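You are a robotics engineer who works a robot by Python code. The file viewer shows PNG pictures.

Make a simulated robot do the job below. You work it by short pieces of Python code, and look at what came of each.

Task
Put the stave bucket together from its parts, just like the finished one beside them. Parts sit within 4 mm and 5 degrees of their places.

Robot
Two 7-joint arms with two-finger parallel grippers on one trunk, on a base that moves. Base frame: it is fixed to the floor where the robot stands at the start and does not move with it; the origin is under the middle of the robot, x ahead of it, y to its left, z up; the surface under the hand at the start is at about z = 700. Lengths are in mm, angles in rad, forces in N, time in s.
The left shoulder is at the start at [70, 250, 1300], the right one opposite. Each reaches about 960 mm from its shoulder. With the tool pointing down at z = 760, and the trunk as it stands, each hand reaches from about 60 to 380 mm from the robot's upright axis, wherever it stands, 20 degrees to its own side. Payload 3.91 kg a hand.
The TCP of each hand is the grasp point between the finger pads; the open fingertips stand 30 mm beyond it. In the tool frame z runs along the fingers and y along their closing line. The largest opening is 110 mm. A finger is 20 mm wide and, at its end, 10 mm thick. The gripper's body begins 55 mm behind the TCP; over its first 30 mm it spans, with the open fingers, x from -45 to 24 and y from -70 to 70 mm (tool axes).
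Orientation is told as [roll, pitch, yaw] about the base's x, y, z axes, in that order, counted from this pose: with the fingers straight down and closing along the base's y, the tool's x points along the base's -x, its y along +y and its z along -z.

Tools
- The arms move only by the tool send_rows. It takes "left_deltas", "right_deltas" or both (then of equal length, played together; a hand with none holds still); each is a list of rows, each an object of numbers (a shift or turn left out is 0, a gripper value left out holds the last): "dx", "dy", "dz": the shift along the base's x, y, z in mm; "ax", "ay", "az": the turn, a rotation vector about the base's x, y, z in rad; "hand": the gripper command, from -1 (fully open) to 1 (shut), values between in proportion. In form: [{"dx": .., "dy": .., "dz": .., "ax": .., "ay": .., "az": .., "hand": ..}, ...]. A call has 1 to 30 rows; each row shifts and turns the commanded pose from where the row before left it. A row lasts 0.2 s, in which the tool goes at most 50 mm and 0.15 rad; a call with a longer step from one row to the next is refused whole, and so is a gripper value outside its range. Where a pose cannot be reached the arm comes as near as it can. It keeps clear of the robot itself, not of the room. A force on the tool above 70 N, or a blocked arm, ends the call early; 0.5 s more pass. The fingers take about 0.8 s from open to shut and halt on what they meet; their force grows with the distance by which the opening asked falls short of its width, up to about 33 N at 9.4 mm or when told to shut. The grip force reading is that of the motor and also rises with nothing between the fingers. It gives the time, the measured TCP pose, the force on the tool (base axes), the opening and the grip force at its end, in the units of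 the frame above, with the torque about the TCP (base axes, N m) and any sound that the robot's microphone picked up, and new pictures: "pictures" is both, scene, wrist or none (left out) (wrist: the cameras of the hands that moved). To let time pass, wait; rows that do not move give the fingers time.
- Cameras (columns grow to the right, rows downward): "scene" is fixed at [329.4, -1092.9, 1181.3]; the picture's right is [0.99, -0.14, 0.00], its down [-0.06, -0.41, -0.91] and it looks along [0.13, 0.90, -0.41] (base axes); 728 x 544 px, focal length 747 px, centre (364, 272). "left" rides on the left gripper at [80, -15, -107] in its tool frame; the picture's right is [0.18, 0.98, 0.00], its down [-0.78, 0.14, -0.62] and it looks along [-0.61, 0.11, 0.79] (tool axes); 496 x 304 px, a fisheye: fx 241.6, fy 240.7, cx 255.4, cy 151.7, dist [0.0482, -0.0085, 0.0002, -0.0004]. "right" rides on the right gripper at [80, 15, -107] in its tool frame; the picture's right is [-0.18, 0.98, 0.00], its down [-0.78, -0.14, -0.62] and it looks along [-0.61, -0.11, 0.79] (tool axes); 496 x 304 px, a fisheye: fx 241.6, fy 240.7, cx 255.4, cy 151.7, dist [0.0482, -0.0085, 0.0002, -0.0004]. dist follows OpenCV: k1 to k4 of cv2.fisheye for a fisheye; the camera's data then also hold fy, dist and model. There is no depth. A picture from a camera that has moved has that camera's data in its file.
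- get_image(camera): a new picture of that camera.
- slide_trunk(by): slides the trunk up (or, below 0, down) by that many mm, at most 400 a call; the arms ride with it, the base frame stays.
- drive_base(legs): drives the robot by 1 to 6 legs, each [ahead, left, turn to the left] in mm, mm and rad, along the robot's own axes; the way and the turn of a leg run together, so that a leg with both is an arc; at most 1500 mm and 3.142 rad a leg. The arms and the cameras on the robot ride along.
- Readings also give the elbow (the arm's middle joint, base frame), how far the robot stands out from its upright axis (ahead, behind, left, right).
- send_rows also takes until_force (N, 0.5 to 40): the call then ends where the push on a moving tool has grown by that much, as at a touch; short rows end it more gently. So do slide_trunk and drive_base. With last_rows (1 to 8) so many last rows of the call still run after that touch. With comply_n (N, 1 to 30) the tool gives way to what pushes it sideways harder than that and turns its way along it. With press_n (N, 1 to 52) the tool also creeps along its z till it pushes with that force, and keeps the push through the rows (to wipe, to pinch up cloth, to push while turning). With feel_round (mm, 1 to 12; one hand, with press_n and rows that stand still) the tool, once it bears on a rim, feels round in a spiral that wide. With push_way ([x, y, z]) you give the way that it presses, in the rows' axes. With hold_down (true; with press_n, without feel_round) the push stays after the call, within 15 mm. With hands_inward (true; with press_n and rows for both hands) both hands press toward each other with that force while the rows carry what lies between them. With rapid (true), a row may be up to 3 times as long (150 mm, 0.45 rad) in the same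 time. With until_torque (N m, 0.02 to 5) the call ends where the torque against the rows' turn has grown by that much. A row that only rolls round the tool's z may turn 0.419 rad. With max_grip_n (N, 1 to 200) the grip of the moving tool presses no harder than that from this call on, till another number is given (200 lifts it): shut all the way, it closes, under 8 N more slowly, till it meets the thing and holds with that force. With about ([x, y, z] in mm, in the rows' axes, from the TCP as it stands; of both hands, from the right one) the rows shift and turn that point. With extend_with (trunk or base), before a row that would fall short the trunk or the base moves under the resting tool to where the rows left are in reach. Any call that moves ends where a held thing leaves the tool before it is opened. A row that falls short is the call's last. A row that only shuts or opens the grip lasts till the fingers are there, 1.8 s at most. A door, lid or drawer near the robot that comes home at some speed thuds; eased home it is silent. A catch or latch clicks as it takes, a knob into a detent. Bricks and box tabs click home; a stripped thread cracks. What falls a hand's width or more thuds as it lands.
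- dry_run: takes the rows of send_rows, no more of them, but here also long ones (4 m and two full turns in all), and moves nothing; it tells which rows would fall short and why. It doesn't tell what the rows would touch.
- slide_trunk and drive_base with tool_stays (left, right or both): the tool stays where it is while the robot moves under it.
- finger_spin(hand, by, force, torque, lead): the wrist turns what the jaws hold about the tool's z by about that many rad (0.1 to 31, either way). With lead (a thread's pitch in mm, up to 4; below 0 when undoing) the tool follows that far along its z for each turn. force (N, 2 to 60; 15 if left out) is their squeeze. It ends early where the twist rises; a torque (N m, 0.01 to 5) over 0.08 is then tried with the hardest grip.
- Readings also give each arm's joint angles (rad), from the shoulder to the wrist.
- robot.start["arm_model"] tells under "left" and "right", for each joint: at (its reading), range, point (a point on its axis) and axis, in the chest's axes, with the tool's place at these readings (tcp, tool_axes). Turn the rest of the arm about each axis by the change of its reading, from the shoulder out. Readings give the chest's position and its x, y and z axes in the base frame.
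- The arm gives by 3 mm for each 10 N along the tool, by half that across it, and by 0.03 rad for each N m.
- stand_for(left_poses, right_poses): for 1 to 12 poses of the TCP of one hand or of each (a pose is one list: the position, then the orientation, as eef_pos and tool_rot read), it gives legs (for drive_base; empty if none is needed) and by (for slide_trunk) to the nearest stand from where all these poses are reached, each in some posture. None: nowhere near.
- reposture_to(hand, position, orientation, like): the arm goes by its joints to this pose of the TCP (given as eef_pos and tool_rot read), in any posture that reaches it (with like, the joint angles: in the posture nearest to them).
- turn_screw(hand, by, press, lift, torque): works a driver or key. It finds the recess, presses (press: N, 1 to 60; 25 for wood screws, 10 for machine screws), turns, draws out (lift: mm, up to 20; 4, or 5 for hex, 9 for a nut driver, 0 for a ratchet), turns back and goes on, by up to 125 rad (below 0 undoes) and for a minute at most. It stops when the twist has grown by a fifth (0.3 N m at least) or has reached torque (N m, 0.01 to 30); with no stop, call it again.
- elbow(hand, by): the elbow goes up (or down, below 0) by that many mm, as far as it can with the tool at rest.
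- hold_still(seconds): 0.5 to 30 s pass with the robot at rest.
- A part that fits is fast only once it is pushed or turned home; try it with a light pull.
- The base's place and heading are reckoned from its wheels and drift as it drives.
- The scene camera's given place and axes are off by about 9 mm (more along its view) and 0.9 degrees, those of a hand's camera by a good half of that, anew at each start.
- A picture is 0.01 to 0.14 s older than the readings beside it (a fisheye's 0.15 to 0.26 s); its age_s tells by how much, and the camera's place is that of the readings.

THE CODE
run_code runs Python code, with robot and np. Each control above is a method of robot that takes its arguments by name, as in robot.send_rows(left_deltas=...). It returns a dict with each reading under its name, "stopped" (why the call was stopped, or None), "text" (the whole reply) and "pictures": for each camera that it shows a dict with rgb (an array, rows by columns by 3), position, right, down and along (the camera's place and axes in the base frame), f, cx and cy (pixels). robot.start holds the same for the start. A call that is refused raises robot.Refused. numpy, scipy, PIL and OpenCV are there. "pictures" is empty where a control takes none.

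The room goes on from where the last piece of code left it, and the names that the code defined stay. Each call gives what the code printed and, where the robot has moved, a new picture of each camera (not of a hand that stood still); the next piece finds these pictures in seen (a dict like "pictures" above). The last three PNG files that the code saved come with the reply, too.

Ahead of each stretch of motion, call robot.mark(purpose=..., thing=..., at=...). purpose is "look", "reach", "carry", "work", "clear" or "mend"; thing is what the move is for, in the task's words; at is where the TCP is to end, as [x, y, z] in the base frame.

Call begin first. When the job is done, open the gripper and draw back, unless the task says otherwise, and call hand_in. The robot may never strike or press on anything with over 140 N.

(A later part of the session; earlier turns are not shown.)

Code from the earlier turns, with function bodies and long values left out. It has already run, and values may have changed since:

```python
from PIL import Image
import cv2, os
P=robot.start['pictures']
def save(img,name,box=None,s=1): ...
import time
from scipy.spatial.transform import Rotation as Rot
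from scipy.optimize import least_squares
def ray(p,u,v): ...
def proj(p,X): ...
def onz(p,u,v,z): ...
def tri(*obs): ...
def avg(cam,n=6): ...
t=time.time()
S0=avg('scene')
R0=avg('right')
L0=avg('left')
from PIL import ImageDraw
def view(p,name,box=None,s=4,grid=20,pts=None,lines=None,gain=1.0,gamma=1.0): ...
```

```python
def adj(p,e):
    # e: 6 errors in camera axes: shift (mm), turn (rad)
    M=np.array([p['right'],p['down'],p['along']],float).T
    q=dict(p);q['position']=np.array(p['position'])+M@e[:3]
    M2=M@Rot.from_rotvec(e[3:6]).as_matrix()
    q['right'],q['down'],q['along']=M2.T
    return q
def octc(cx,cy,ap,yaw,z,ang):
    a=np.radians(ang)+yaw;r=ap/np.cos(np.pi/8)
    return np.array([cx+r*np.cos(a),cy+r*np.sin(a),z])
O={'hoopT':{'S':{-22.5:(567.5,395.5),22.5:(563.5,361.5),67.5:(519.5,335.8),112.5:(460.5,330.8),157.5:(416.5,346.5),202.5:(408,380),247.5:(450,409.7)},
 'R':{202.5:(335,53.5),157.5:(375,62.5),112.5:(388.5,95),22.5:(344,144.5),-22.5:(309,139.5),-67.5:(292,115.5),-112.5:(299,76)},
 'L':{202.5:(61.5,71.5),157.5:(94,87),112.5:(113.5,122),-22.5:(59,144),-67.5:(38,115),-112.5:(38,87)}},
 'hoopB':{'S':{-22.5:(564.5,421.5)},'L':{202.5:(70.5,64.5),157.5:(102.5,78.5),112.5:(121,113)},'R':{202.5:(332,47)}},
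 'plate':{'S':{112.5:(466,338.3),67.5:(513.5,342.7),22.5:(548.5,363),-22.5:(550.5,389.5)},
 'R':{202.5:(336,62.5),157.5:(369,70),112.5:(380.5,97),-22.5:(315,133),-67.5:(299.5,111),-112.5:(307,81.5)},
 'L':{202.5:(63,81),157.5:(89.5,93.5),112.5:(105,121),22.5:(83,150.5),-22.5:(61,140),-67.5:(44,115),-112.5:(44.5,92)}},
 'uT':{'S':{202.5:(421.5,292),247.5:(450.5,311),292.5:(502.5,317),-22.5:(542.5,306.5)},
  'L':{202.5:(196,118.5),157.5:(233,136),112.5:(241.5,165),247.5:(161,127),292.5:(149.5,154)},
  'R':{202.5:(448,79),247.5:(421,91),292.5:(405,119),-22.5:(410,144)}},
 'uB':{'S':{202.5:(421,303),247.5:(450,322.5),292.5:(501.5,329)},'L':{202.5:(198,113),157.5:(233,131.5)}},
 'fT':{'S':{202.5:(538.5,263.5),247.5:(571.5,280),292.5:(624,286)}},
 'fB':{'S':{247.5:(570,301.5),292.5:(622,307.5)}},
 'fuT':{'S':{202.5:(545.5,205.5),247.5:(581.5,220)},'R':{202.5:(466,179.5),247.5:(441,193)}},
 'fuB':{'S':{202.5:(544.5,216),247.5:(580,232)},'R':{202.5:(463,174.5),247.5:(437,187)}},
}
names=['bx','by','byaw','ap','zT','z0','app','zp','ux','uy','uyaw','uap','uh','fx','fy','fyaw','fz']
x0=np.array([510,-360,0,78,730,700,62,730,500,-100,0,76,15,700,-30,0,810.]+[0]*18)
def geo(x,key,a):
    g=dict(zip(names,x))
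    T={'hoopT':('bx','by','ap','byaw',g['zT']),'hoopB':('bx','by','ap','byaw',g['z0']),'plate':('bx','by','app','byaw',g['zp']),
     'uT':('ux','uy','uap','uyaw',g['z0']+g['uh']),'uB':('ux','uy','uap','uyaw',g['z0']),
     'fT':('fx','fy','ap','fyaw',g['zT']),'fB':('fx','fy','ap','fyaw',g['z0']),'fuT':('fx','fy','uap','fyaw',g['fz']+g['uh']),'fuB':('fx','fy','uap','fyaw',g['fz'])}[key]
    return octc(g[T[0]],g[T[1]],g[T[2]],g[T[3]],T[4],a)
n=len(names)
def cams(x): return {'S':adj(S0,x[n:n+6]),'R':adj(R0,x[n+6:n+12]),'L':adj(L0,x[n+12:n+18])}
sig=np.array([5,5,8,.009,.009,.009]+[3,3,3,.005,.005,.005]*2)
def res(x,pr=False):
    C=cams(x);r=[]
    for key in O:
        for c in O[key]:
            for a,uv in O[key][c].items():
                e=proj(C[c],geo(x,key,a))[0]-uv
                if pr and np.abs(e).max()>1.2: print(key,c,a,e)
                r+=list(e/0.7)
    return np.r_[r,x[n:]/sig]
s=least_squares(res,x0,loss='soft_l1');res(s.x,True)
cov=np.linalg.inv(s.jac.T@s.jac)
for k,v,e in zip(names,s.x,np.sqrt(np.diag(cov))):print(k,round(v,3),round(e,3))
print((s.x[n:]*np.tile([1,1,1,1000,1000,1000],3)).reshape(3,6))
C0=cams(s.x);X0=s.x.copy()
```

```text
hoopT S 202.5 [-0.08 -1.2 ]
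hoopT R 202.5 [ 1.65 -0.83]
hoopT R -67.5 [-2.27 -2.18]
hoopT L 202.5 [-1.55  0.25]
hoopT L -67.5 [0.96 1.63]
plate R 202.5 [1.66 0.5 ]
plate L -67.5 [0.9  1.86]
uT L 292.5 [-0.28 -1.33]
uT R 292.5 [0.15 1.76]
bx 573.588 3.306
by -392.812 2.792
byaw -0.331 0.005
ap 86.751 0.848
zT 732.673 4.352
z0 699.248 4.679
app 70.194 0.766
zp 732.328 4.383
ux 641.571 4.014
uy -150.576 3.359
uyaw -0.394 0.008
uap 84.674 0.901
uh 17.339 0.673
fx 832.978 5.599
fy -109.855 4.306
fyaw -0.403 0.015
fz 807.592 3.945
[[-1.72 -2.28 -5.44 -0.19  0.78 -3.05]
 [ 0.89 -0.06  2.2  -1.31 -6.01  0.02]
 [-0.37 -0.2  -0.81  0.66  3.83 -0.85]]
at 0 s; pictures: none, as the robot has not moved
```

```python
S,R,L=C0['S'],C0['R'],C0['L']
def T2(X,yaw=-0.36,o=(573.6,-392.8)):
    X=np.array(X,float);c,s_=np.cos(yaw),np.sin(yaw);d=X[...,:2]-o
    return np.stack([c*d[...,0]+s_*d[...,1],-s_*d[...,0]+c*d[...,1],X[...,2]],-1)
# stave top corners on the +x (inner) side
pts={'f1 far':((S,388.5,325.5),(R,298.5,55)),'f1 near':((S,373.5,355.5),(R,245,43.5)),
'f2 far':((S,435,331),(R,287.5,91.5)),'f2 near':((S,423.5,362),(R,238,81)),
'f3 far':((S,483,337.5),(R,277,123.5)),
'n1 far':((S,358.5,385),(R,200,35)),'n1 near':((S,339.5,425.5),(R,149,27.5)),
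'n2 far':((S,412,393),(R,195,73.5)),'n2 near':((S,397.5,435),(R,147,65)),
'n3 far':((S,468,402),(R,192,106)),
'ear f near shoulder':((S,533,303.5),(R,228,178)),
'handle head end':((S,606.5,434),(R,283,148.5),(L,44.5,146)),
}
for k,o in pts.items():
    X,e=tri(*o);print(k,X,e,T2(X))
for k,uv,z in [('tip',(601.5,343),722),('edge',(400,330),700),('edge',(428,268),700),('edge',(310,528),700),('rackcorner',(540,456),705)]:
    X=onz(S,*uv,z);print(k,X,T2(X))
for k,uv,z in [('edge',(276,0),700),('edge',(384,35),700),('edge',(496,100),700),('back',(175,166),700),('back',(226,175),700),('rackc',(301,18),705),('rackc',(170,0),705)]:
    X=onz(R,*uv,z);print(k,X,T2(X))
# liner rim
def circ(cx,cy,r,z,n=200):
    a=np.linspace(0,2*np.pi,n);return np.stack([cx+r*np.cos(a),cy+r*np.sin(a),a*0+z],1)
rim={'S':[(432.5,223),(440,215),(460,210),(480,209),(500,212),(520,218.5),(532,231),(520,241),(500,244.5),(480,244),(460,241),(440,234)],
'R':[(440,153),(446,133),(460,117),(480,110),(492,123),(486,142),(470,159),(452,166)],'L':[(157,166),(180,161),(200,165.5),(216,175)]}
def r2(x):
    c=circ(*x,n=1500);return np.concatenate([[np.linalg.norm(proj(C0[k],c)-q,axis=1).min() for q in rim[k]] for k in rim])
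s=least_squares(r2,[641,-150,70,815],diff_step=1e-3);print(s.x,s.fun)
```

```text
f1 far [ 443.01 -474.55  843.88] [0.4, 0.4] [ -93.42 -122.51  843.88]
f1 near [ 419.95 -529.89  845.07] [0.7, 0.7] [ -95.51 -182.43  845.07]
f2 far [ 484.83 -492.2   844.56] [0.8, 0.8] [ -48.06 -124.3   844.56]
f2 near [ 461.56 -546.62  844.99] [0.6, 0.6] [ -50.67 -183.42  844.99]
f3 far [ 526.41 -510.51  844.73] [1.1, 1.1] [  -2.7  -126.79  844.73]
n1 far [ 400.23 -575.06  844.91] [0.7, 0.7] [ -98.05 -231.65  844.91]
n1 near [ 377.21 -628.68  844.86] [0.3, 0.3] [-100.71 -289.94  844.86]
n2 far [ 441.87 -593.04  845.13] [0.8, 0.8] [ -52.75 -233.81  845.13]
n2 near [ 418.48 -646.89  845.05] [0.5, 0.5] [ -55.67 -292.45  845.05]
n3 far [ 483.31 -610.34  843.75] [0.1, 0.1] [  -7.87 -235.4   843.75]
ear f near shoulder [ 545.98 -573.58  911.07] [2.0, 2.0] [  37.83 -178.93  911.07]
handle head end [ 664.04 -510.22  722.9 ] [2.1, 2.7, 2.5] [126.   -78.03 722.9 ]
tip [ 739.   -334.89  722.  ] [134.4  112.47 722.  ]
edge [ 504.29 -227.61  700.  ] [-123.06  130.18  700.  ]
edge [587.18 -31.78 700.  ] [-114.47  342.67  700.  ]
edge [ 355.15 -578.67  700.  ] [-138.97 -250.91  700.  ]
rackcorner [ 593.25 -516.23  705.  ] [  61.87 -108.59  705.  ]
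edge [ 388.28 -480.37  700.  ] [-142.59 -147.25  700.  ]
edge [ 464.09 -298.79  700.  ] [-135.61   49.41  700.  ]
edge [625.02  57.66 700.  ] [-110.56  439.7   700.  ]
back [ 686.66 -758.91  700.  ] [ 234.79 -302.81  700.  ]
back [ 734.48 -647.12  700.  ] [ 240.15 -181.34  700.  ]
rackc [ 422.32 -445.77  705.  ] [-122.92 -102.86  705.  ]
rackc [ 349.73 -643.43  705.  ] [-121.23 -313.43  705.  ]
[ 634.42 -146.37   68.85  812.29] [0.52 0.78 0.47 0.69 0.14 0.61 0.22 0.66 0.36 0.2  0.28 0.23 0.59 0.23 0.62 2.62 0.56 0.25 0.33 0.05 0.25 0.81 0.5  0.04]
at 0 s; pictures: none, as the robot has not moved
```

```python
view(R0,'a.png',(0,160,160,304),6,grid=10)
view(S0,'b.png',(560,0,728,460),3,grid=20)
view(S0,'c.png',(180,0,500,270),4.5,grid=20)
print(tri((S,610,100),(R,470,260)))
```

```text
(array([ 781.04, -182.81,  988.77]), [3.2, 3.2])
at 0 s; pictures: a.png, b.png, c.png
```

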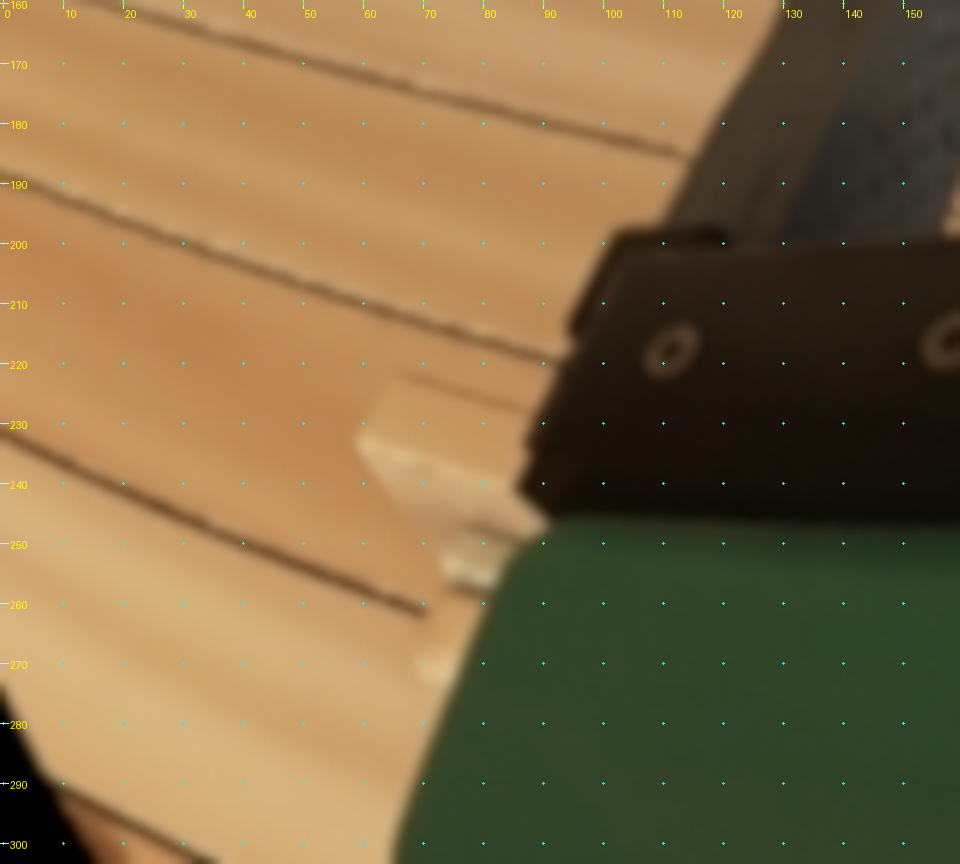

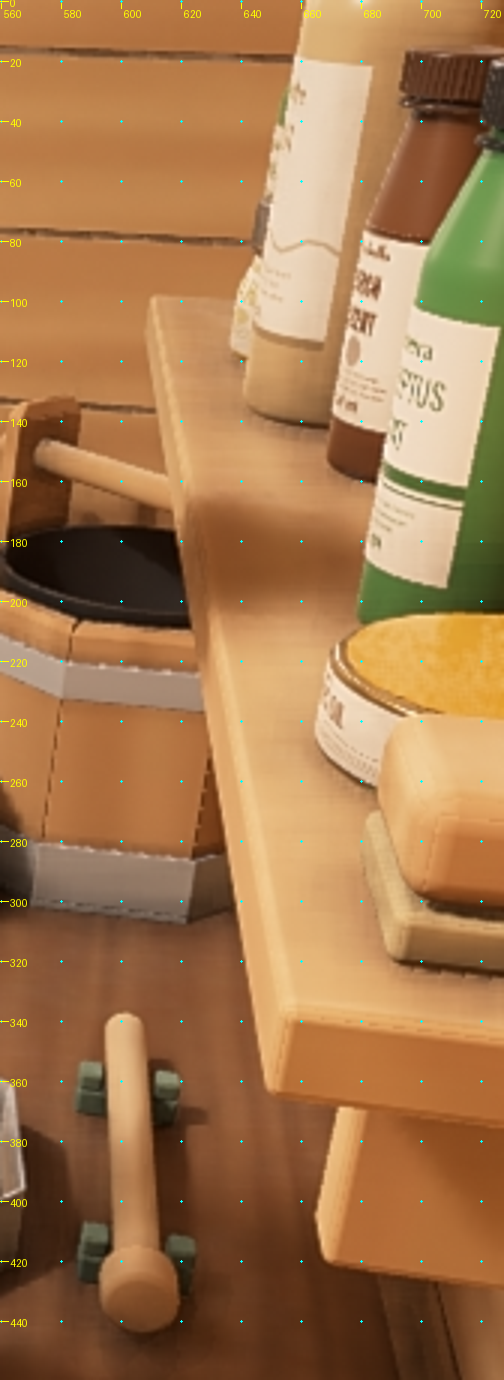

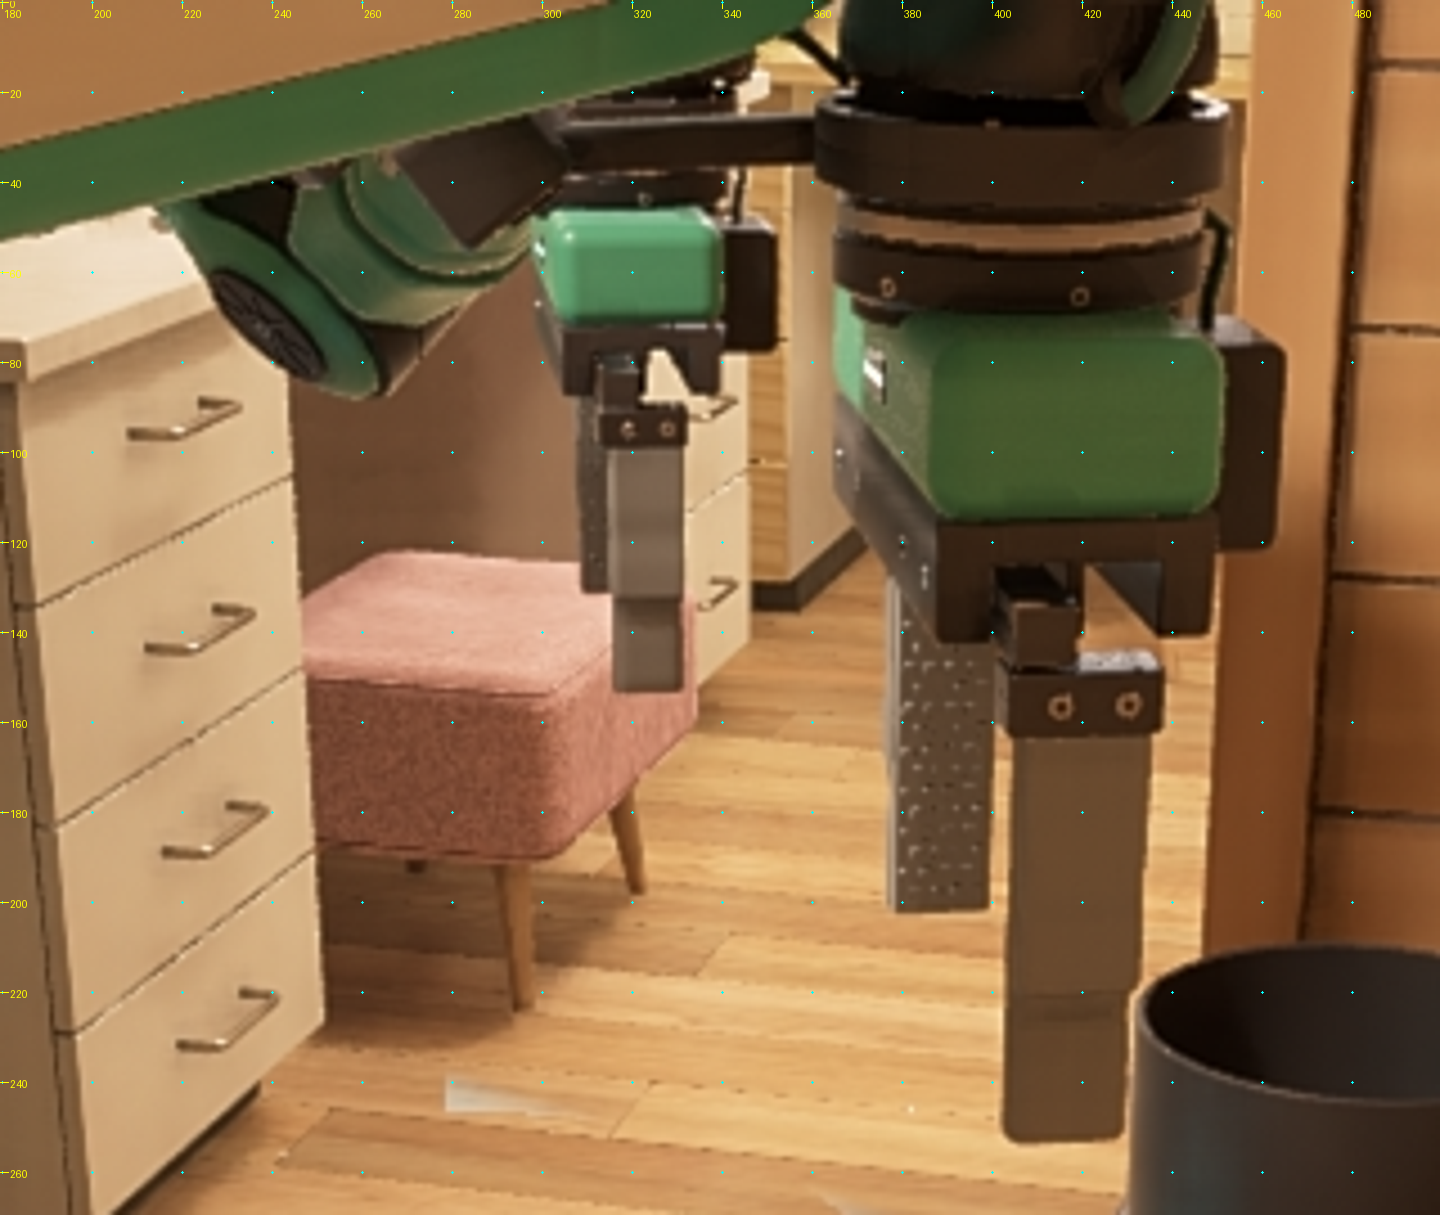

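```python
TY=-0.405
def T2(X,yaw=TY,o=(573.6,-392.8)):
    X=np.array(X,float);c,s_=np.cos(yaw),np.sin(yaw);d=X[...,:2]-o
    return np.stack([c*d[...,0]+s_*d[...,1],-s_*d[...,0]+c*d[...,1],X[...,2]],-1)
def B2(U,yaw=TY,o=(573.6,-392.8)):
    U=np.array(U,float);c,s_=np.cos(yaw),np.sin(yaw)
    return np.stack([o[0]+c*U[...,0]-s_*U[...,1],o[1]+s_*U[...,0]+c*U[...,1],U[...,2]],-1)
for k,o in {'shelf near top':((S,652,336),(R,58.5,233)),'shelf near bot':((S,648,363),(R,65,221.5)),'shelf far top':((S,609.5,99),(R,472,265)),'shelf far bot':((S,608,113),(R,468,257))}.items():
    X,e=tri(*o);print(k,X,e,T2(X))
for k,o in pts.items():
    X,e=tri(*o);print(k,T2(X))
def onplane(p,u,v,P0,nrm):
    d=ray(p,u,v);o=np.array(p['position']);return o+d*np.dot(P0-o,nrm)/np.dot(d,nrm)
eu=np.array([np.cos(TY),np.sin(TY),0]);ev=np.array([-np.sin(TY),np.cos(TY),0])
Pe=B2([37,0,0])
for k,uv in {'hole c':(247,164.5),'hole l':(240,163.5),'hole r':(254,166),'hole top':(246.5,169),'hole bot':(247.5,160),'ear l low':(230.5,141),'ear l up':(227,177),'ear top l':(232,182.5),'ear r':(265,152),'ear r up':(265.5,182),'shoulder l':(224,137),'shoulder r':(272.5,145),'step l':(226,123),'step r':(272,131)}.items():
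    print(k,T2(onplane(R,*uv,Pe,eu)))
for k,uv in {'f1 step':(373,388.5),'f1 top':(373.5,355.5)}.items():
    print(k,T2(onplane(S,*uv,B2([0,-186.5,0]),ev)))
for k,uv in {'f1 step out':(360.5,389),'f1 step in':(373,389),'f1 upper out':(363.3,386),'f1 upper in':(373.5,386),'f1 cham':(363.3,359.5),'f1 cham top':(367,355.5)}.items():
    print(k,T2(onplane(S,*uv,B2([0,-188,0]),ev)))
for k,uv in {'n ear sh':(518.5,456),'n ear step':(516,494),'n ear corner':(528,372),'n ear top':(528.5,359),'n ear top far':(531,337)}.items():
    print(k,[T2(onplane(S,*uv,B2([0,v,0]),ev)) for v in(-297,-289,-281,-250)])
# gripper camera housing
for uv in [(284,54),(268,32),(305,37)]:
    print(onplane(S,*uv,np.array([0,-520.,0]),np.array([0,1.,0]))-[445.4,-522.6,1000.9])
for uv in [(402,253),(429,252),(402,162),(388,142),(448,140),(463,121),(464,76),(452,30),(361,30)]:
    print(uv,onplane(S,*uv,np.array([0,-590. if uv[1]>130 else -540.,0]),np.array([0,1.,0]))-[445.4,-522.6,1000.9])
```

```text
shelf near top [ 529.51 -775.97  993.98] [1.8, 1.8] [ 110.45 -369.54  993.98]
shelf near bot [ 529.93 -775.74  976.66] [1.2, 1.2] [ 110.75 -369.17  976.66]
shelf far top [ 780.11 -184.23  995.08] [1.5, 1.5] [107.63 273.07 995.08]
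shelf far bot [ 780.99 -183.75  976.81] [1.4, 1.4] [108.25 273.85 976.81]
f1 far [ -87.81 -126.59  843.88]
f1 near [ -87.21 -186.54  845.07]
f2 far [ -42.42 -126.33  844.56]
f2 near [ -42.37 -185.52  844.99]
f3 far [   3.01 -126.78  844.73]
n1 far [ -87.53 -235.83  844.91]
n1 near [ -87.56 -294.18  844.86]
n2 far [ -42.17 -235.94  845.13]
n2 near [ -42.46 -294.66  845.05]
n3 far [   2.73 -235.52  843.75]
ear f near shoulder [  45.84 -177.04  911.07]
handle head end [129.39 -72.28 722.9 ]
hole c [  37.   -156.96  895.39]
hole l [  37.   -165.25  895.75]
hole r [  37.   -148.59  895.93]
hole top [  37.   -157.3   903.34]
hole bot [  37.   -156.6   887.09]
ear l low [  37.   -179.93  855.08]
ear l up [  37.   -178.16  921.47]
ear top l [  37.   -172.16  928.45]
ear r [  37.   -134.45  865.26]
ear r up [  37.   -135.41  919.47]
shoulder l [  37.   -189.12  848.84]
shoulder r [  37.   -123.5   846.83]
step l [  37.   -190.11  813.75]
step r [  37.   -122.29  811.82]
f1 step [ -88.05 -186.5   810.13]
f1 top [ -87.88 -186.5   844.76]
f1 step out [ -99.4 -188.   808.6]
f1 step in [ -87.67 -188.    810.61]
f1 upper out [ -96.77 -188.    812.26]
f1 upper in [ -87.24 -188.    813.88]
f1 cham [ -96.85 -188.    840.1 ]
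f1 cham top [ -93.46 -188.    844.75]
n ear sh [array([  47.17, -297.  ,  846.01]), array([  47.1 , -289.  ,  839.93]), array([  47.04, -281.  ,  833.86]), array([  46.79, -250.  ,  810.31])]
n ear step [array([  48.33, -297.  ,  811.83]), array([  48.29, -289.  ,  805.14]), array([  48.24, -281.  ,  798.45]), array([  48.07, -250.  ,  772.53])]
n ear corner [array([  47.39, -297.  ,  916.21]), array([  47.33, -289.  ,  911.39]), array([  47.27, -281.  ,  906.57]), array([  47.04, -250.  ,  887.89])]
n ear top [array([  46.79, -297.  ,  926.3 ]), array([  46.72, -289.  ,  921.66]), array([  46.65, -281.  ,  917.02]), array([  46.38, -250.  ,  899.04])]
n ear top far [array([  46.87, -297.  ,  943.18]), array([  46.8 , -289.  ,  938.84]), array([  46.73, -281.  ,  934.5 ]), array([  46.45, -250.  ,  917.69])]
[-94.23   2.6  103.36]
[-105.29    2.6   119.21]
[-78.24   2.6  115.3 ]
(402, 253) [-15.   -67.4  -32.77]
(429, 252) [  5.7  -67.4  -33.15]
(402, 162) [-16.72 -67.4   37.46]
(388, 142) [-27.06 -67.4   52.27]
(448, 140) [ 16.06 -67.4   52.24]
(463, 121) [ 40.46 -17.4   53.69]
(464, 76) [ 39.21 -17.4   87.8 ]
(452, 30) [ 28.17 -17.4  121.1 ]
(361, 30) [-39.17 -17.4  121.97]
at 0 s; pictures: none, as the robot has not moved
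```

```python
Rd=np.diag([-1.,1,-1])
def Rt(rpy): return Rot.from_euler('xyz',rpy).as_matrix()@Rd
st=robot.start
def totool(X,pos,rpy): return Rt(rpy).T@(np.array(X)-pos)
pr,rr=np.array(st['right_eef_pos']),st['right_tool_rot']
for k,uv,xx in [('rail low L',(103,200),22),('rail low R',(400,169),22),('rail top L',(91,246),22),('rail top R',(422,221),22),('green L',(66,303),24),('green R',(450,303),24),('tipL in',(170,119.5),10),('tipL out',(160,122),10),('tipR in',(336,92),10),('tipR out',(350,91.5),10),('stepR',(363,111),10),('stepR2',(375,112),10),('baseR',(409,163),10),('baseR in',(382,168),10)]:
    X=onplane(R0,*uv,pr+Rt(rr)@[xx,0,0],Rt(rr)[:,0]);print(k,totool(X,pr,rr))
AM=st['arm_model']
def fk(side,q,chest,CA=np.eye(3)):
    m=AM[side];Rm=np.eye(3);t=np.zeros(3);Pts=[];Ax=[]
    for i in range(7):
        p=np.array(m['point'][i]);a=np.array(m['axis'][i]);a=a/np.linalg.norm(a)
        Pts.append(Rm@p+t);Ax.append(Rm@a)
        Ri=Rot.from_rotvec(a*(q[i]-m['at'][i])).as_matrix()
        t=Rm@(p-Ri@p)+t;Rm=Rm@Ri
    tcp=Rm@np.array(m['tcp'])+t;TA=Rm@np.array(m['tool_axes']).T
    return CA@tcp+chest,CA@TA,np.array(Pts)@CA.T+chest,np.array(Ax)@CA.T
print(fk('right',st['right_joint angles'],np.array(st['chest position'])))
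d=robot.dry_run(right_deltas=[dict(dx=0,dy=0,dz=-100,az=1.166),dict(dx=200,dy=100,dz=0,az=-3.07),dict(dz=-65)])
print(d['text'])
```

```text
rail low L [ 22.   -62.83 -50.26]
rail low R [ 22.    54.82 -53.43]
rail top L [ 22.   -56.79 -73.53]
rail top R [ 22.    52.34 -75.53]
green L [ 24.   -55.43 -96.97]
green R [  24.     48.86 -100.72]
tipL in [ 10.   -60.32  35.75]
tipL out [ 10.   -68.32  35.06]
tipR in [10.   56.17 36.16]
tipR out [10.   65.47 34.38]
stepR [10.   64.25  7.45]
stepR2 [10.   70.69  4.73]
baseR [ 10.    68.8  -39.64]
baseR in [ 10.    55.48 -39.76]
(array([ 444.55, -522.03, 1003.48]), array([[-1., -0.,  0.],
       [-0.,  1., -0.],
       [-0., -0., -1.]]), array([[  70.5 , -174.5 , 1299.9 ],
       [  70.5 , -250.1 , 1300.  ],
       [  70.45, -359.16, 1250.03],
       [  90.27, -614.1 , 1134.15],
       [ 208.17, -596.29, 1148.04],
       [ 444.1 , -521.76, 1193.48],
       [ 444.21, -521.88, 1138.48]]), array([[ 0.  , -1.  ,  0.  ],
       [-1.  , -0.  ,  0.  ],
       [-0.  , -0.91, -0.42],
       [-0.04, -0.42,  0.91],
       [ 0.94,  0.3 ,  0.18],
       [ 0.3 , -0.95,  0.  ],
       [ 0.  , -0.  , -1.  ]]))
every row is in reach
at 0 s; pictures: scene
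```

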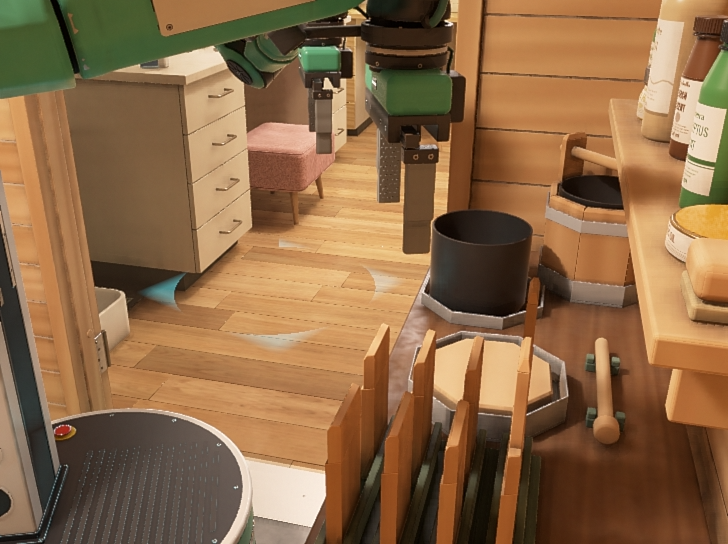

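```python
def multi(items,name,s=8,grid=5,**kw):
    ims=[]
    for it in items:
        p,box=it[0],it[1];ex=it[2] if len(it)>2 else {}
        view(p,'_t.tmp.png',box,s,grid,**{**kw,**ex});ims.append(Image.open('_t.tmp.png').copy())
    os.remove('_t.tmp.png')
    W=0;rows=[[]]
    for im in ims:
        if W+im.width>1600: rows.append([]);W=0
        rows[-1].append(im);W+=im.width+4
    H=sum(max(i.height for i in r)+4 for r in rows);W=max(sum(i.width+4 for i in r) for r in rows)
    out=Image.new('RGB',(W,H));y=0
    for r in rows:
        x=0
        for im in r: out.paste(im,(x,y));x+=im.width+4
        y+=max(i.height for i in r)+4
    out.save(name)
multi([(S0,(395,210,440,262)),(S0,(370,175,410,210)),(S0,(300,120,340,160)),(R0,(135,110,190,160)),(R0,(328,82,385,130)),(L0,(120,80,175,130)),(L0,(320,108,375,160))],'a.png',s=9,grid=10)
for uv in [(400,330),(428,268),(310,528)]: print(T2(onz(S,*uv,700)))
for uv in [(276,0),(384,35),(496,100)]: print(T2(onz(R,*uv,700)))
```

```text
[-128.79  124.52  700.  ]
[-129.77  337.17  700.  ]
[-127.54 -256.9   700.  ]
[-135.83 -153.51  700.  ]
[-137.69   43.26  700.  ]
[-130.23  434.28  700.  ]
at 0 s; pictures: a.png
```

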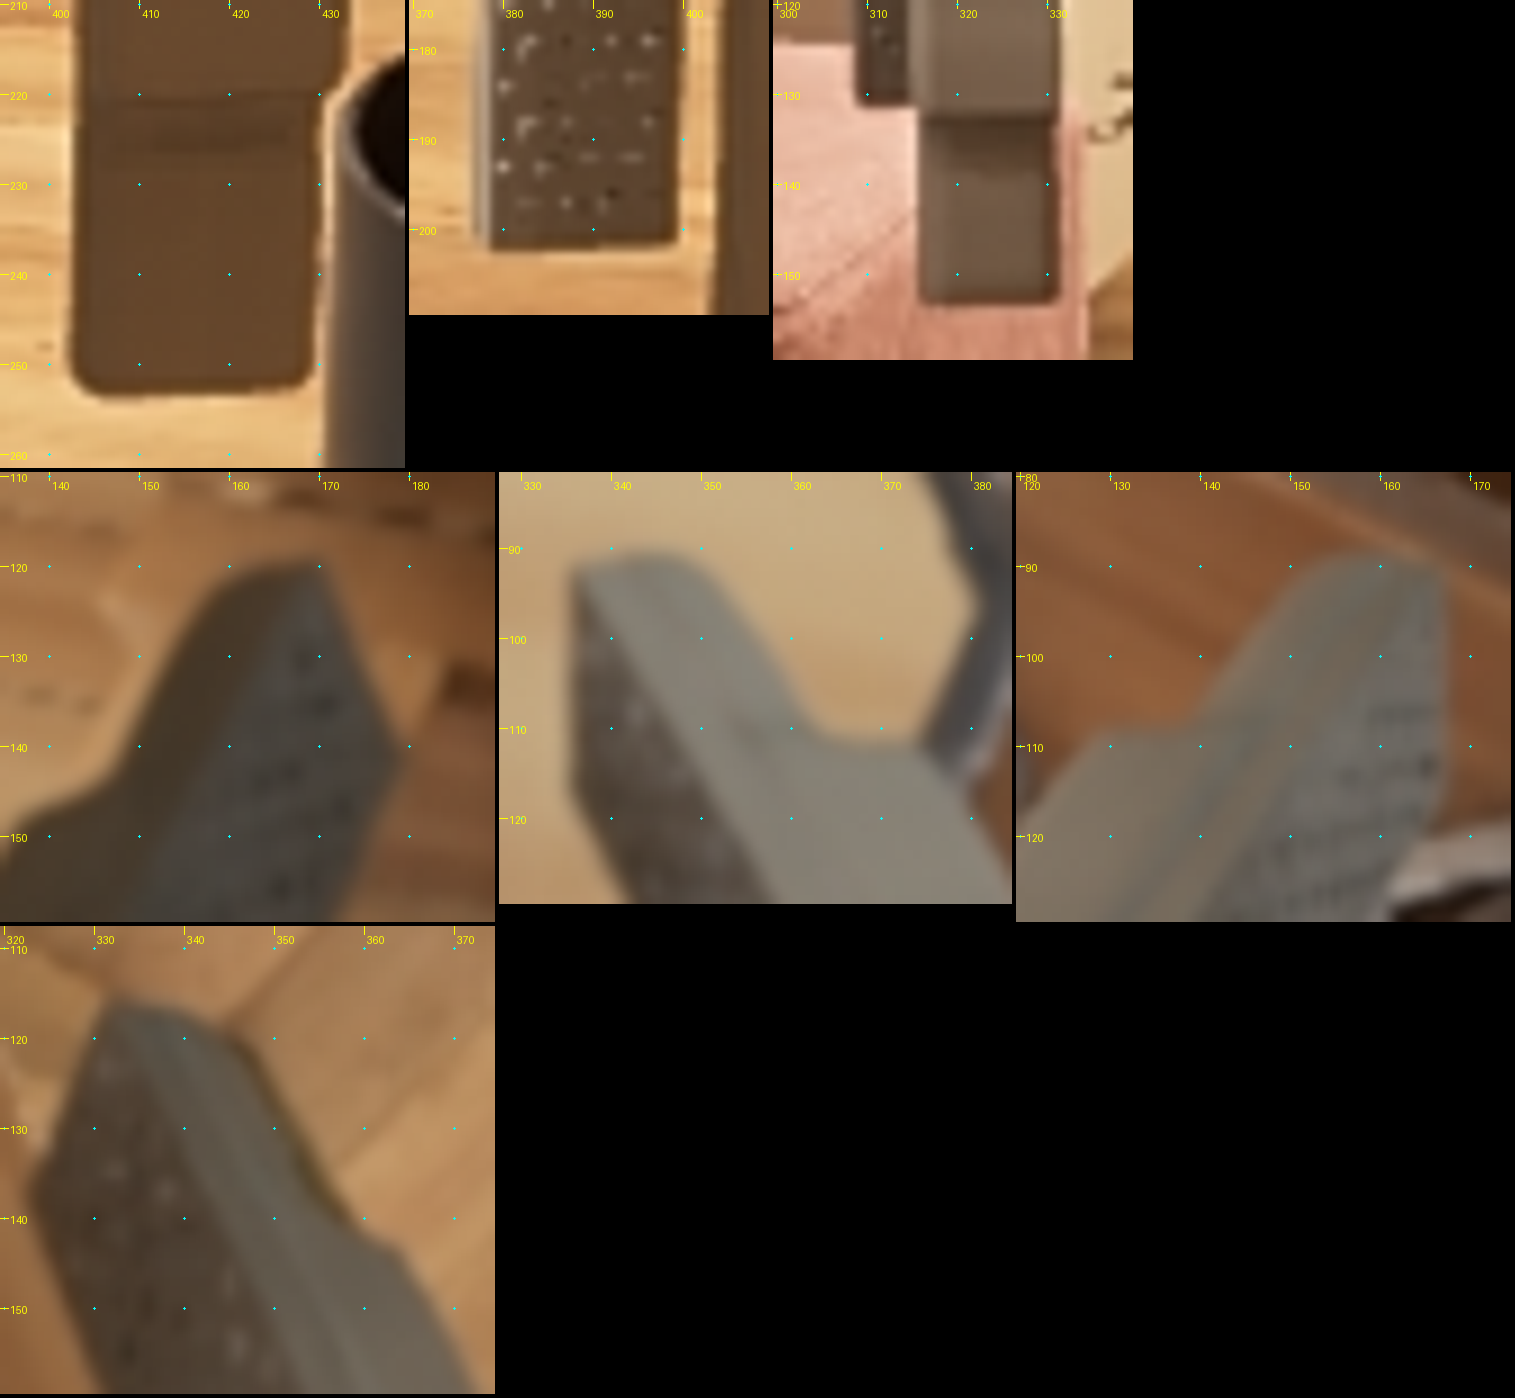

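```python
FR={'S0':(S0,'S'),'R0':(R0,'R'),'L0':(L0,'L')}
PAR={}
def par(n,v,s=None): PAR[n]=[float(v),float(v),s]
for c,ss in (('S',[5,5,8,.009,.009,.009]),('R',[3,3,4,.005,.005,.005]),('L',[3,3,4,.005,.005,.005])):
    for i in range(6): par(f'{c}{i}',0,ss[i])
for k,v in zip(names,X0): par(k,v)
par('kx',B2([-87.5,-210.5,0])[0]);par('ky',B2([-87.5,-210.5,0])[1]);par('kyaw',TY);par('kdu',45,1);par('kdv',109,2);par('sw',59.5,2);par('kz',845)
par('ftip',30,.5);par('fw',10,.3)
for i in range(4):
    for j in 'nf': par(f'du{j}{i}',0,.5);par(f'dv{j}{i}',0,.5)
OBS=[]
def ob(fr,fn,uv,s=0.7,tag=''): OBS.append((fr,fn,np.array(uv,float),s,tag))
def G(): return {k:v[0] for k,v in PAR.items()}
def cam(fr,g=None):
    g=g or G();p,c=FR[fr][:2];return adj(p,np.array([g[f'{c}{i}'] for i in range(6)]))
def geo2(g,key,a): return geo([g[k] for k in names],key,a)
for key in O:
    for c in O[key]:
        for a,uv in O[key][c].items(): ob(c+'0',lambda g,key=key,a=a:geo2(g,key,a),uv,.8,f'{key} {a}')
def rk(g,j,i,du,dv,z):
    # rack point: from the middle of the inner face of stave (j,i)
    return B2([i*g['kdu']+du+g[f'du{j}{i}'],(g['kdv']/2 if j=='f' else -g['kdv']/2)+dv+g[f'dv{j}{i}'],z],g['kyaw'],(g['kx'],g['ky']))
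for k,o in pts.items():
    if k[0] in 'fn' and k[1] in '123':
        j,i,sg=k[0],int(k[1])-1,(1 if 'far' in k else -1)
        for (p,u,v),fr in zip(o,('S0','R0')): ob(fr,lambda g,j=j,i=i,sg=sg:rk(g,j,i,0,sg*g['sw']/2,g['kz']),(u,v),.9,k)
def pose(r,side='right'): return np.array(r[side+'_eef_pos'],float),Rt(r[side+'_tool_rot'])
def fing(ps,sx,y): return lambda g:ps[0]+ps[1]@np.array([sx*g['fw'],y,g['ftip']])
PR0,PL0=pose(st),pose(st,'left')
ob('S0',fing(PR0,1,55),(378.7,202.4),.5,'fR');ob('S0',fing(PR0,-1,55),(399.4,201.7),.5,'fR')
ob('S0',fing(PR0,0,-64.5),(415.8,253.3),.7,'fRn')
ob('S0',fing(PL0,0,-64.5),(323.5,153.4),.5,'fLn');ob('S0',fing(PL0,1,55),(308.7,131.3),.5,'fL')
for sx,y,uv in[(1,-55,(170.3,118.5)),(-1,-55,(179.7,141.5)),(1,55,(335,92)),(-1,55,(335.3,117))]: ob('R0',fing(PR0,sx,y),uv,.8,'tipR')
for sx,y,uv in[(1,-55,(167.5,89.5)),(-1,-55,(167.5,115)),(1,55,(331.5,115)),(-1,55,(322.3,137.5))]: ob('L0',fing(PL0,sx,y),uv,.8,'tipL')
def solve(free=None,show=1.5,obs=None,quiet=False):
    obs=obs if obs is not None else OBS
    ks=[k for k in PAR if free is None or k in free];g0=G()
    def rs(x,pr=False):
        g=dict(g0);g.update(zip(ks,x));C={};r=[]
        for fr,fn,uv,s_,tag in obs:
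            if fr not in C: C[fr]=cam(fr,g)
            q=proj(C[fr],fn(g))
            if uv.ndim==1: e=q[0]-uv
            else:
                # points on a (slightly curved) projected line
                d=np.diff(q,axis=0);m=(q[1:]+q[:-1])/2
                ii=np.argmin(((uv[:,None]-m[None])**2).sum(2),1)
                dd=d[ii]/np.linalg.norm(d[ii],axis=1)[:,None];w=uv-m[ii]
                e=w[:,0]*dd[:,1]-w[:,1]*dd[:,0]
            if pr and np.abs(e).max()>show: print('  off',fr,tag,e if len(e)<3 else (round(e.mean(),2),round(e.std(),2)))
            r+=list(e/s_)
        return np.r_[r,[(g[k]-PAR[k][1])/(PAR[k][2] or 1e4) for k in ks]]
    s=least_squares(rs,[g0[k] for k in ks],loss='soft_l1',f_scale=1.5,x_scale='jac')
    if not quiet: rs(s.x,True)
    sd=np.sqrt(np.diag(np.linalg.pinv(s.jac.T@s.jac)))
    for k,v in zip(ks,s.x): PAR[k][0]=float(v)
    return dict(zip(ks,sd))
def rep(sd,ks=None): print('; '.join(f"{k}={PAR[k][0]:.{4 if (abs(sd[k])<.03) else 1}f}±{sd[k]:.{4 if sd[k]<.03 else 1}f}" for k in (ks or sd) if k in sd))
sd=solve();rep(sd)
```

```text
off R0 hoopT 202.5 [ 1.87 -0.79]
  off R0 hoopT -67.5 [-2.32 -1.96]
  off L0 hoopT 202.5 [-1.64  0.23]
  off L0 hoopT -67.5 [0.95 1.71]
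  off R0 plate 202.5 [1.86 0.57]
  off L0 plate -67.5 [0.91 1.92]
  off R0 uT 292.5 [0.07 1.72]
S0=1.2±1.2; S1=-8.8±1.2; S2=-8.5±3.4; S3=-0.0037±0.0016; S4=0.0011±0.0016; S5=-0.0025±0.0025; R0=2.8±0.6; R1=1.6±0.7; R2=3.0±0.8; R3=-0.0058±0.0034; R4=-0.0037±0.0029; R5=0.0021±0.0021; L0=3.0±0.7; L1=4.3±0.7; L2=0.5±0.9; L3=-0.0005±0.0032; L4=0.0025±0.0034; L5=-0.0002±0.0023; bx=578.1±1.0; by=-390.1±0.9; byaw=-0.3310±0.0036; ap=87.2±0.4; zT=733.9±1.4; z0=700.3±1.5; app=70.5±0.4; zp=733.5±1.5; ux=646.4±1.2; uy=-147.2±1.1; uyaw=-0.3946±0.0075; uap=85.0±0.5; uh=17.4±0.7; fx=838.7±2.2; fy=-106.5±2.3; fyaw=-0.4035±0.0149; fz=809.3±1.5; kx=413.4±0.6; ky=-549.4±0.6; kyaw=-0.4046±0.0045; kdu=45.4±0.4; kdv=108.4±0.8; sw=58.5±0.6; kz=847.1±1.0; ftip=30.1±0.5; fw=9.7±0.2; dun0=-0.1±0.4; dvn0=0.1±0.4; duf0=0.0±0.4; dvf0=-0.2±0.5; dun1=-0.0±0.4; dvn1=-0.0±0.4; duf1=-0.0±0.4; dvf1=0.1±0.4; dun2=0.0±0.5; dvn2=-0.1±0.5; duf2=0.0±0.5; dvf2=0.0±0.5; dun3=0.0±0.5; dvn3=0.0±0.5; duf3=0.0±0.5; dvf3=0.0±0.5
at 0 s; pictures: none, as the robot has not moved
```

```python
ORG=(578.1,-390.1)
def T2(X,yaw=TY,o=ORG):
    X=np.array(X,float);c,s_=np.cos(yaw),np.sin(yaw);d=X[...,:2]-o
    return np.stack([c*d[...,0]+s_*d[...,1],-s_*d[...,0]+c*d[...,1],X[...,2]],-1)
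def B2(U,yaw=TY,o=ORG):
    U=np.array(U,float);c,s_=np.cos(yaw),np.sin(yaw)
    return np.stack([o[0]+c*U[...,0]-s_*U[...,1],o[1]+s_*U[...,0]+c*U[...,1],U[...,2]],-1)
S,R,L=cam('S0'),cam('R0'),cam('L0')
for k,o in {'shelf near top':((S,652,336),(R,58.5,233)),'shelf near bot':((S,648,363),(R,65,221.5)),'shelf far top':((S,609.5,99),(R,472,265)),'shelf far bot':((S,608,113),(R,468,257))}.items():
    X,e=tri(*o);print(k,e,T2(X))
print([T2(onz(S,*uv,700)) for uv in [(400,330),(428,268),(310,528)]],[T2(onz(R,*uv,700)) for uv in [(276,0),(384,35)]])
print('bottles',[T2(onz(S,*uv,995)) for uv in [(637,112),(641,130),(669,150),(680,200),(665,243),(692,320)]])
print('rack',T2([G()['kx'],G()['ky'],0]))
def Rz(a): return Rot.from_rotvec([0,0,a]).as_matrix()
def Ry_(yaw): return Rz(yaw)@Rd
def yawcam(deg): return TY+np.radians(deg)-np.pi   # yaw that puts the camera side toward that bench direction
from scipy.interpolate import PchipInterpolator
LAST={'r':robot.start}
def hcmd(w): return float(np.clip(1-w/55.,-1,1))
def path(wps,start=None,v=38.,w=0.135,ease=True):
    """wps: list of (pos, R or None, width or None). Returns dense poses, one per row."""
    p0,R_0=start or pose(LAST['r'])
    Ps=[np.array(p0,float)];Rs=[R_0];Ws=[LAST.get('w',110)]
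    for q in wps:
        Ps.append(np.array(q[0],float));Rs.append(q[1] if q[1] is not None else Rs[-1]);Ws.append(q[2] if len(q)>2 and q[2] is not None else Ws[-1])
    rv=[Rot.from_matrix(Rs[i+1]@Rs[i].T).as_rotvec() for i in range(len(Rs)-1)]
    vs=[(q[3] if len(q)>3 else v) for q in wps]
    dt=[max(np.linalg.norm(Ps[i+1]-Ps[i])/vs[i],np.linalg.norm(rv[i])/w,0.3) for i in range(len(rv))]
    ts=np.r_[0,np.cumsum(dt)];T=ts[-1]
    n=max(1,int(np.ceil(T+(1.0 if ease and T>1.5 else 0))))
    if ease and n>=3:
        sp=np.ones(n);sp[0]=sp[-1]=.5;tt=np.cumsum(sp)/sp.sum()*T
    else: tt=np.arange(1,n+1)/n*T
    out=[]
    for t in tt:
        i=min(np.searchsorted(ts,t-1e-9)-1,len(rv)-1);i=max(i,0);f=(t-ts[i])/dt[i]
        out.append((Ps[i]+f*(Ps[i+1]-Ps[i]),Rot.from_rotvec(rv[i]*f).as_matrix()@Rs[i],Ws[i]+f*(Ws[i+1]-Ws[i])))
    return [(Ps[0],Rs[0],Ws[0])]+out
def rows(ps,hand=True):
    o=[]
    for a,b in zip(ps[:-1],ps[1:]):
        d=b[0]-a[0];r=Rot.from_matrix(b[1]@a[1].T).as_rotvec()
        q=dict(dx=float(d[0]),dy=float(d[1]),dz=float(d[2]),ax=float(r[0]),ay=float(r[1]),az=float(r[2]))
        if hand and abs(b[2]-a[2])>1e-6: q['hand']=hcmd(b[2])
        o.append(q)
    return o
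def info(r):
    p,Rm=pose(r)
    print('t',r['clock'],'stop:',r['stopped'],'| pos',p,'uv',T2(p)[:2],'rot',r['right_tool_rot'],'F',r['right_force'],'M',r['right_wrist_torque'],'w',r['right_gripper_width'],'gf',r['right_gripper_force'])
    print('   q',r['right_joint angles'],'elbow',r['right_elbow'],'chest',r.get('chest position'),{k:v for k,v in r.items() if 'sound' in k or 'heard' in k})
def send(rw,**kw):
    r=robot.send_rows(right_deltas=rw,**kw);LAST['r']=r
    for q in rw:
        if 'hand' in q: LAST['w']=55*(1-q['hand'])
    return r
# clearance model
def boxpts(x,y,z,st=6):
    ax=[np.linspace(a,b,max(2,int(np.ceil((b-a)/st))+1)) for a,b in(x,y,z)]
    Pn=np.stack(np.meshgrid(*ax,indexing='ij'),-1).reshape(-1,3)
    m=np.zeros(len(Pn),bool)
    for k,(a,b) in enumerate((x,y,z)): m|=np.isclose(Pn[:,k],a)|np.isclose(Pn[:,k],b)
    return Pn[m]
def cyl(r,z0,z1): return np.array([[r*np.cos(a),r*np.sin(a),z] for a in np.linspace(0,2*np.pi,24,endpoint=False) for z in np.arange(z0,z1+1,8)])
HB={'body':np.r_[boxpts((-24,24),(-58,58),(-92,-52)),boxpts((-45,-24),(-30,30),(-92,-53))],'wrist':np.r_[cyl(36,-150,-92),cyl(48,-240,-150)],'cam':np.r_[boxpts((70,112),(-10,40),(-135,-98)),boxpts((30,70),(0,30),(-120,-108))]}
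def handpts(w):
    f=np.r_[boxpts((-10,10),(w/2,w/2+10),(2,30),4),boxpts((-11,11),(w/2,w/2+15),(-52,2),5)]
    return dict(HB,fing=np.r_[f,f*[1,-1,1]])
# obstacles: name -> (centre in bench axes, half sizes, yaw in bench axes)
OB={'shelf':([108+65,-48,986],[65,325,10],0),'bottles':([128+50,-40,1110],[50,310,115],0),'bench':([55,0,650],[185,600,50],0),'wall':([335,0,1000],[100,900,600],0),'bracket':([185,-335,950],[55,12,28],0),'bracket2':([185,238,950],[55,12,28],0),
 'model':([127,362,815],[90,90,115],0),'liner':([-38,247,757],[70,70,57],0),'rack':([-30,-211,717],[92,102,17],0)}
for i in range(4):
    for j in 'nf':
        c=T2(rk(G(),j,i,-6,0,776));OB[j+str(i)]=(c,[6,35,71],0)
        if i==3: OB[j+'3ear']=([c[0]+1,c[1],887],[5,22,42],0)
def clear(ps,held=None,skip=(),lim=15,sub=2):
    best={}
    for k,(a,b) in enumerate(zip(ps[:-1],ps[1:])):
      for f in np.arange(1,sub+1)/sub:
        p=a[0]+f*(b[0]-a[0]);Rm=Rot.from_rotvec(f*Rot.from_matrix(b[1]@a[1].T).as_rotvec()).as_matrix()@a[1]
        H=handpts(max(a[2]+f*(b[2]-a[2]),0))
        if held is not None: H=dict(H,held=held)
        for hn,Pn in H.items():
            U=T2(Pn@Rm.T+p)
            for on,(c,h,yw) in OB.items():
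                if on in skip or (hn,on) in skip: continue
                q=np.abs((U-c)@Rz(yw))-h
                d=(np.linalg.norm(np.maximum(q,0),axis=1)+np.minimum(q.max(1),0)).min()
                if d<best.get((hn,on),(lim,0))[0]: best[(hn,on)]=(round(float(d),1),k+1)
    print('rows',len(ps)-1,'near:',best)
g=G();BY=g['byaw']
wallp=B2([-g['ap'],0,0],BY,(g['bx'],g['by']))
RA=Ry_(BY+np.pi/2)
ps=path([(B2([-86,-70,935]),Ry_(0.8),60),(wallp+[0,0,830],RA,30)])
clear(ps,lim=30);print(robot.dry_run(right_deltas=rows(ps))['text'])
```

```text
shelf near top [0.2, 0.2] [ 110.03 -370.32  996.2 ]
shelf near bot [0.7, 0.7] [ 110.35 -369.85  978.77]
shelf far top [1.4, 1.4] [108.36 275.06 997.48]
shelf far bot [1.3, 1.3] [108.99 275.82 979.09]
[array([-129.82,  126.64,  700.  ]), array([-130.41,  339.45,  700.  ]), array([-129.26, -256.69,  700.  ])] [array([-136.06, -153.79,  700.  ]), array([-137.87,   43.67,  700.  ])]
bottles [array([138.25, 209.09, 995.  ]), array([136.68, 115.34, 995.  ]), array([158.  ,  35.63, 995.  ]), array([ 151.  , -124.49,  995.  ]), array([ 130.23, -225.52,  995.  ]), array([ 133.76, -342.5 ,  995.  ])]
rack [ -88.62 -211.32    0.  ]
rows 11 near: {}
every row is in reach
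at 0 s; pictures: scene
```

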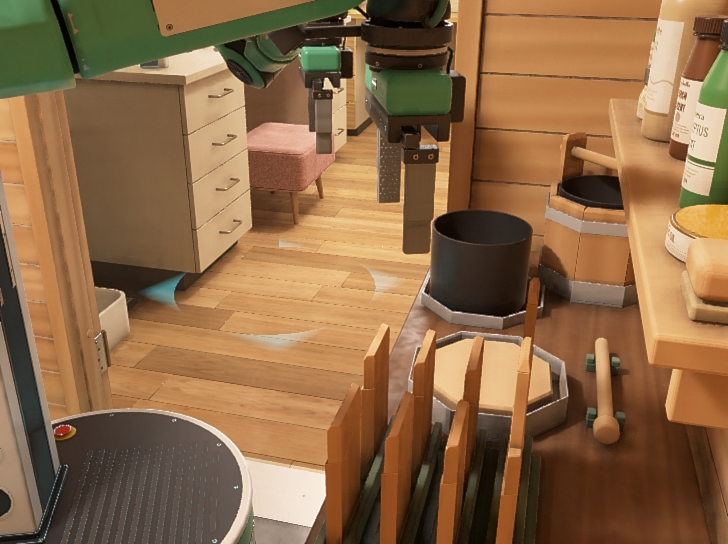

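```python
robot.mark(purpose='reach',thing='bucket base (front rim)',at=[float(x) for x in wallp+[0,0,755]])
r=send(rows(ps));info(r);print(r['text'])
def snap(name,which=('right',),n=3):
    out={}
    for c in which:
        p=avg(c,n);k={'right':'R','left':'L','scene':'S'}[c];FR[k+name]=(p,k,LAST['r']);out[k]=p
    return out
print('target',ps[-1][0],Rot.from_matrix(ps[-1][1]@Rd.T).as_euler('xyz'))
snap('1',('right','scene','left'))
view(FR['R1'][0],'a.png',None,3.2)
view(FR['S1'][0],'b.png',(280,0,660,460),3)
```

```text
t 3.4 stop: None | pos [ 493.4 -360.   829.6] uv [-89.71  -5.71] rot [0.002, 0.004, 1.234] F [-0.1, -0.8, 0.4] M [0.02, 0.02, 0.01] w 29.6 gf 0.0
   q [0.312, 0.841, -0.614, 1.775, 0.857, -1.546, -0.681] elbow [168.8, -538.7, 1044.1] chest [2.5, -1.1, 1300.6] {}
clock: 3.4
left_eef_pos: [416.8, -75.4, 957.3]
left_tool_rot: [0.003, 0.003, -0.001]
left_force: [-0.6, 0.0, -0.4]
left_wrist_torque: [0.0, 0.02, 0.03]
left_gripper_width: 110.0
left_gripper_force: 0.0
left_joint angles: [0.717, 0.066, -1.134, 1.843, 0.75, -2.012, 1.386]
left_elbow: [337.9, 255.8, 1001.9]
right_eef_pos: [493.4, -360.0, 829.6]
right_tool_rot: [0.002, 0.004, 1.234]
right_force: [-0.1, -0.8, 0.4]
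right_wrist_torque: [0.02, 0.02, 0.01]
right_gripper_width: 29.6
right_gripper_force: 0.0
right_joint angles: [0.312, 0.841, -0.614, 1.775, 0.857, -1.546, -0.681]
right_elbow: [168.8, -538.7, 1044.1]
right joints allow a turn about the tool's z of: [4.712, -2.443]
trunk travel left (down, up): [-735.0, 205.0]
robot x, y, heading: [-5.0, 1.7, -0.0]
stands out: [554.0, 290.0, 333.0, 629.0]
chest position: [2.5, -1.1, 1300.6]
chest axes: [[1.0, 0.0, -0.0015], [0.0, 1.0, 0.0008], [0.0015, -0.0008, 1.0]]
target [ 495.68 -361.71  830.  ] [0.   0.   1.24]
at 3 s; pictures: scene, right, a.png, b.png
```

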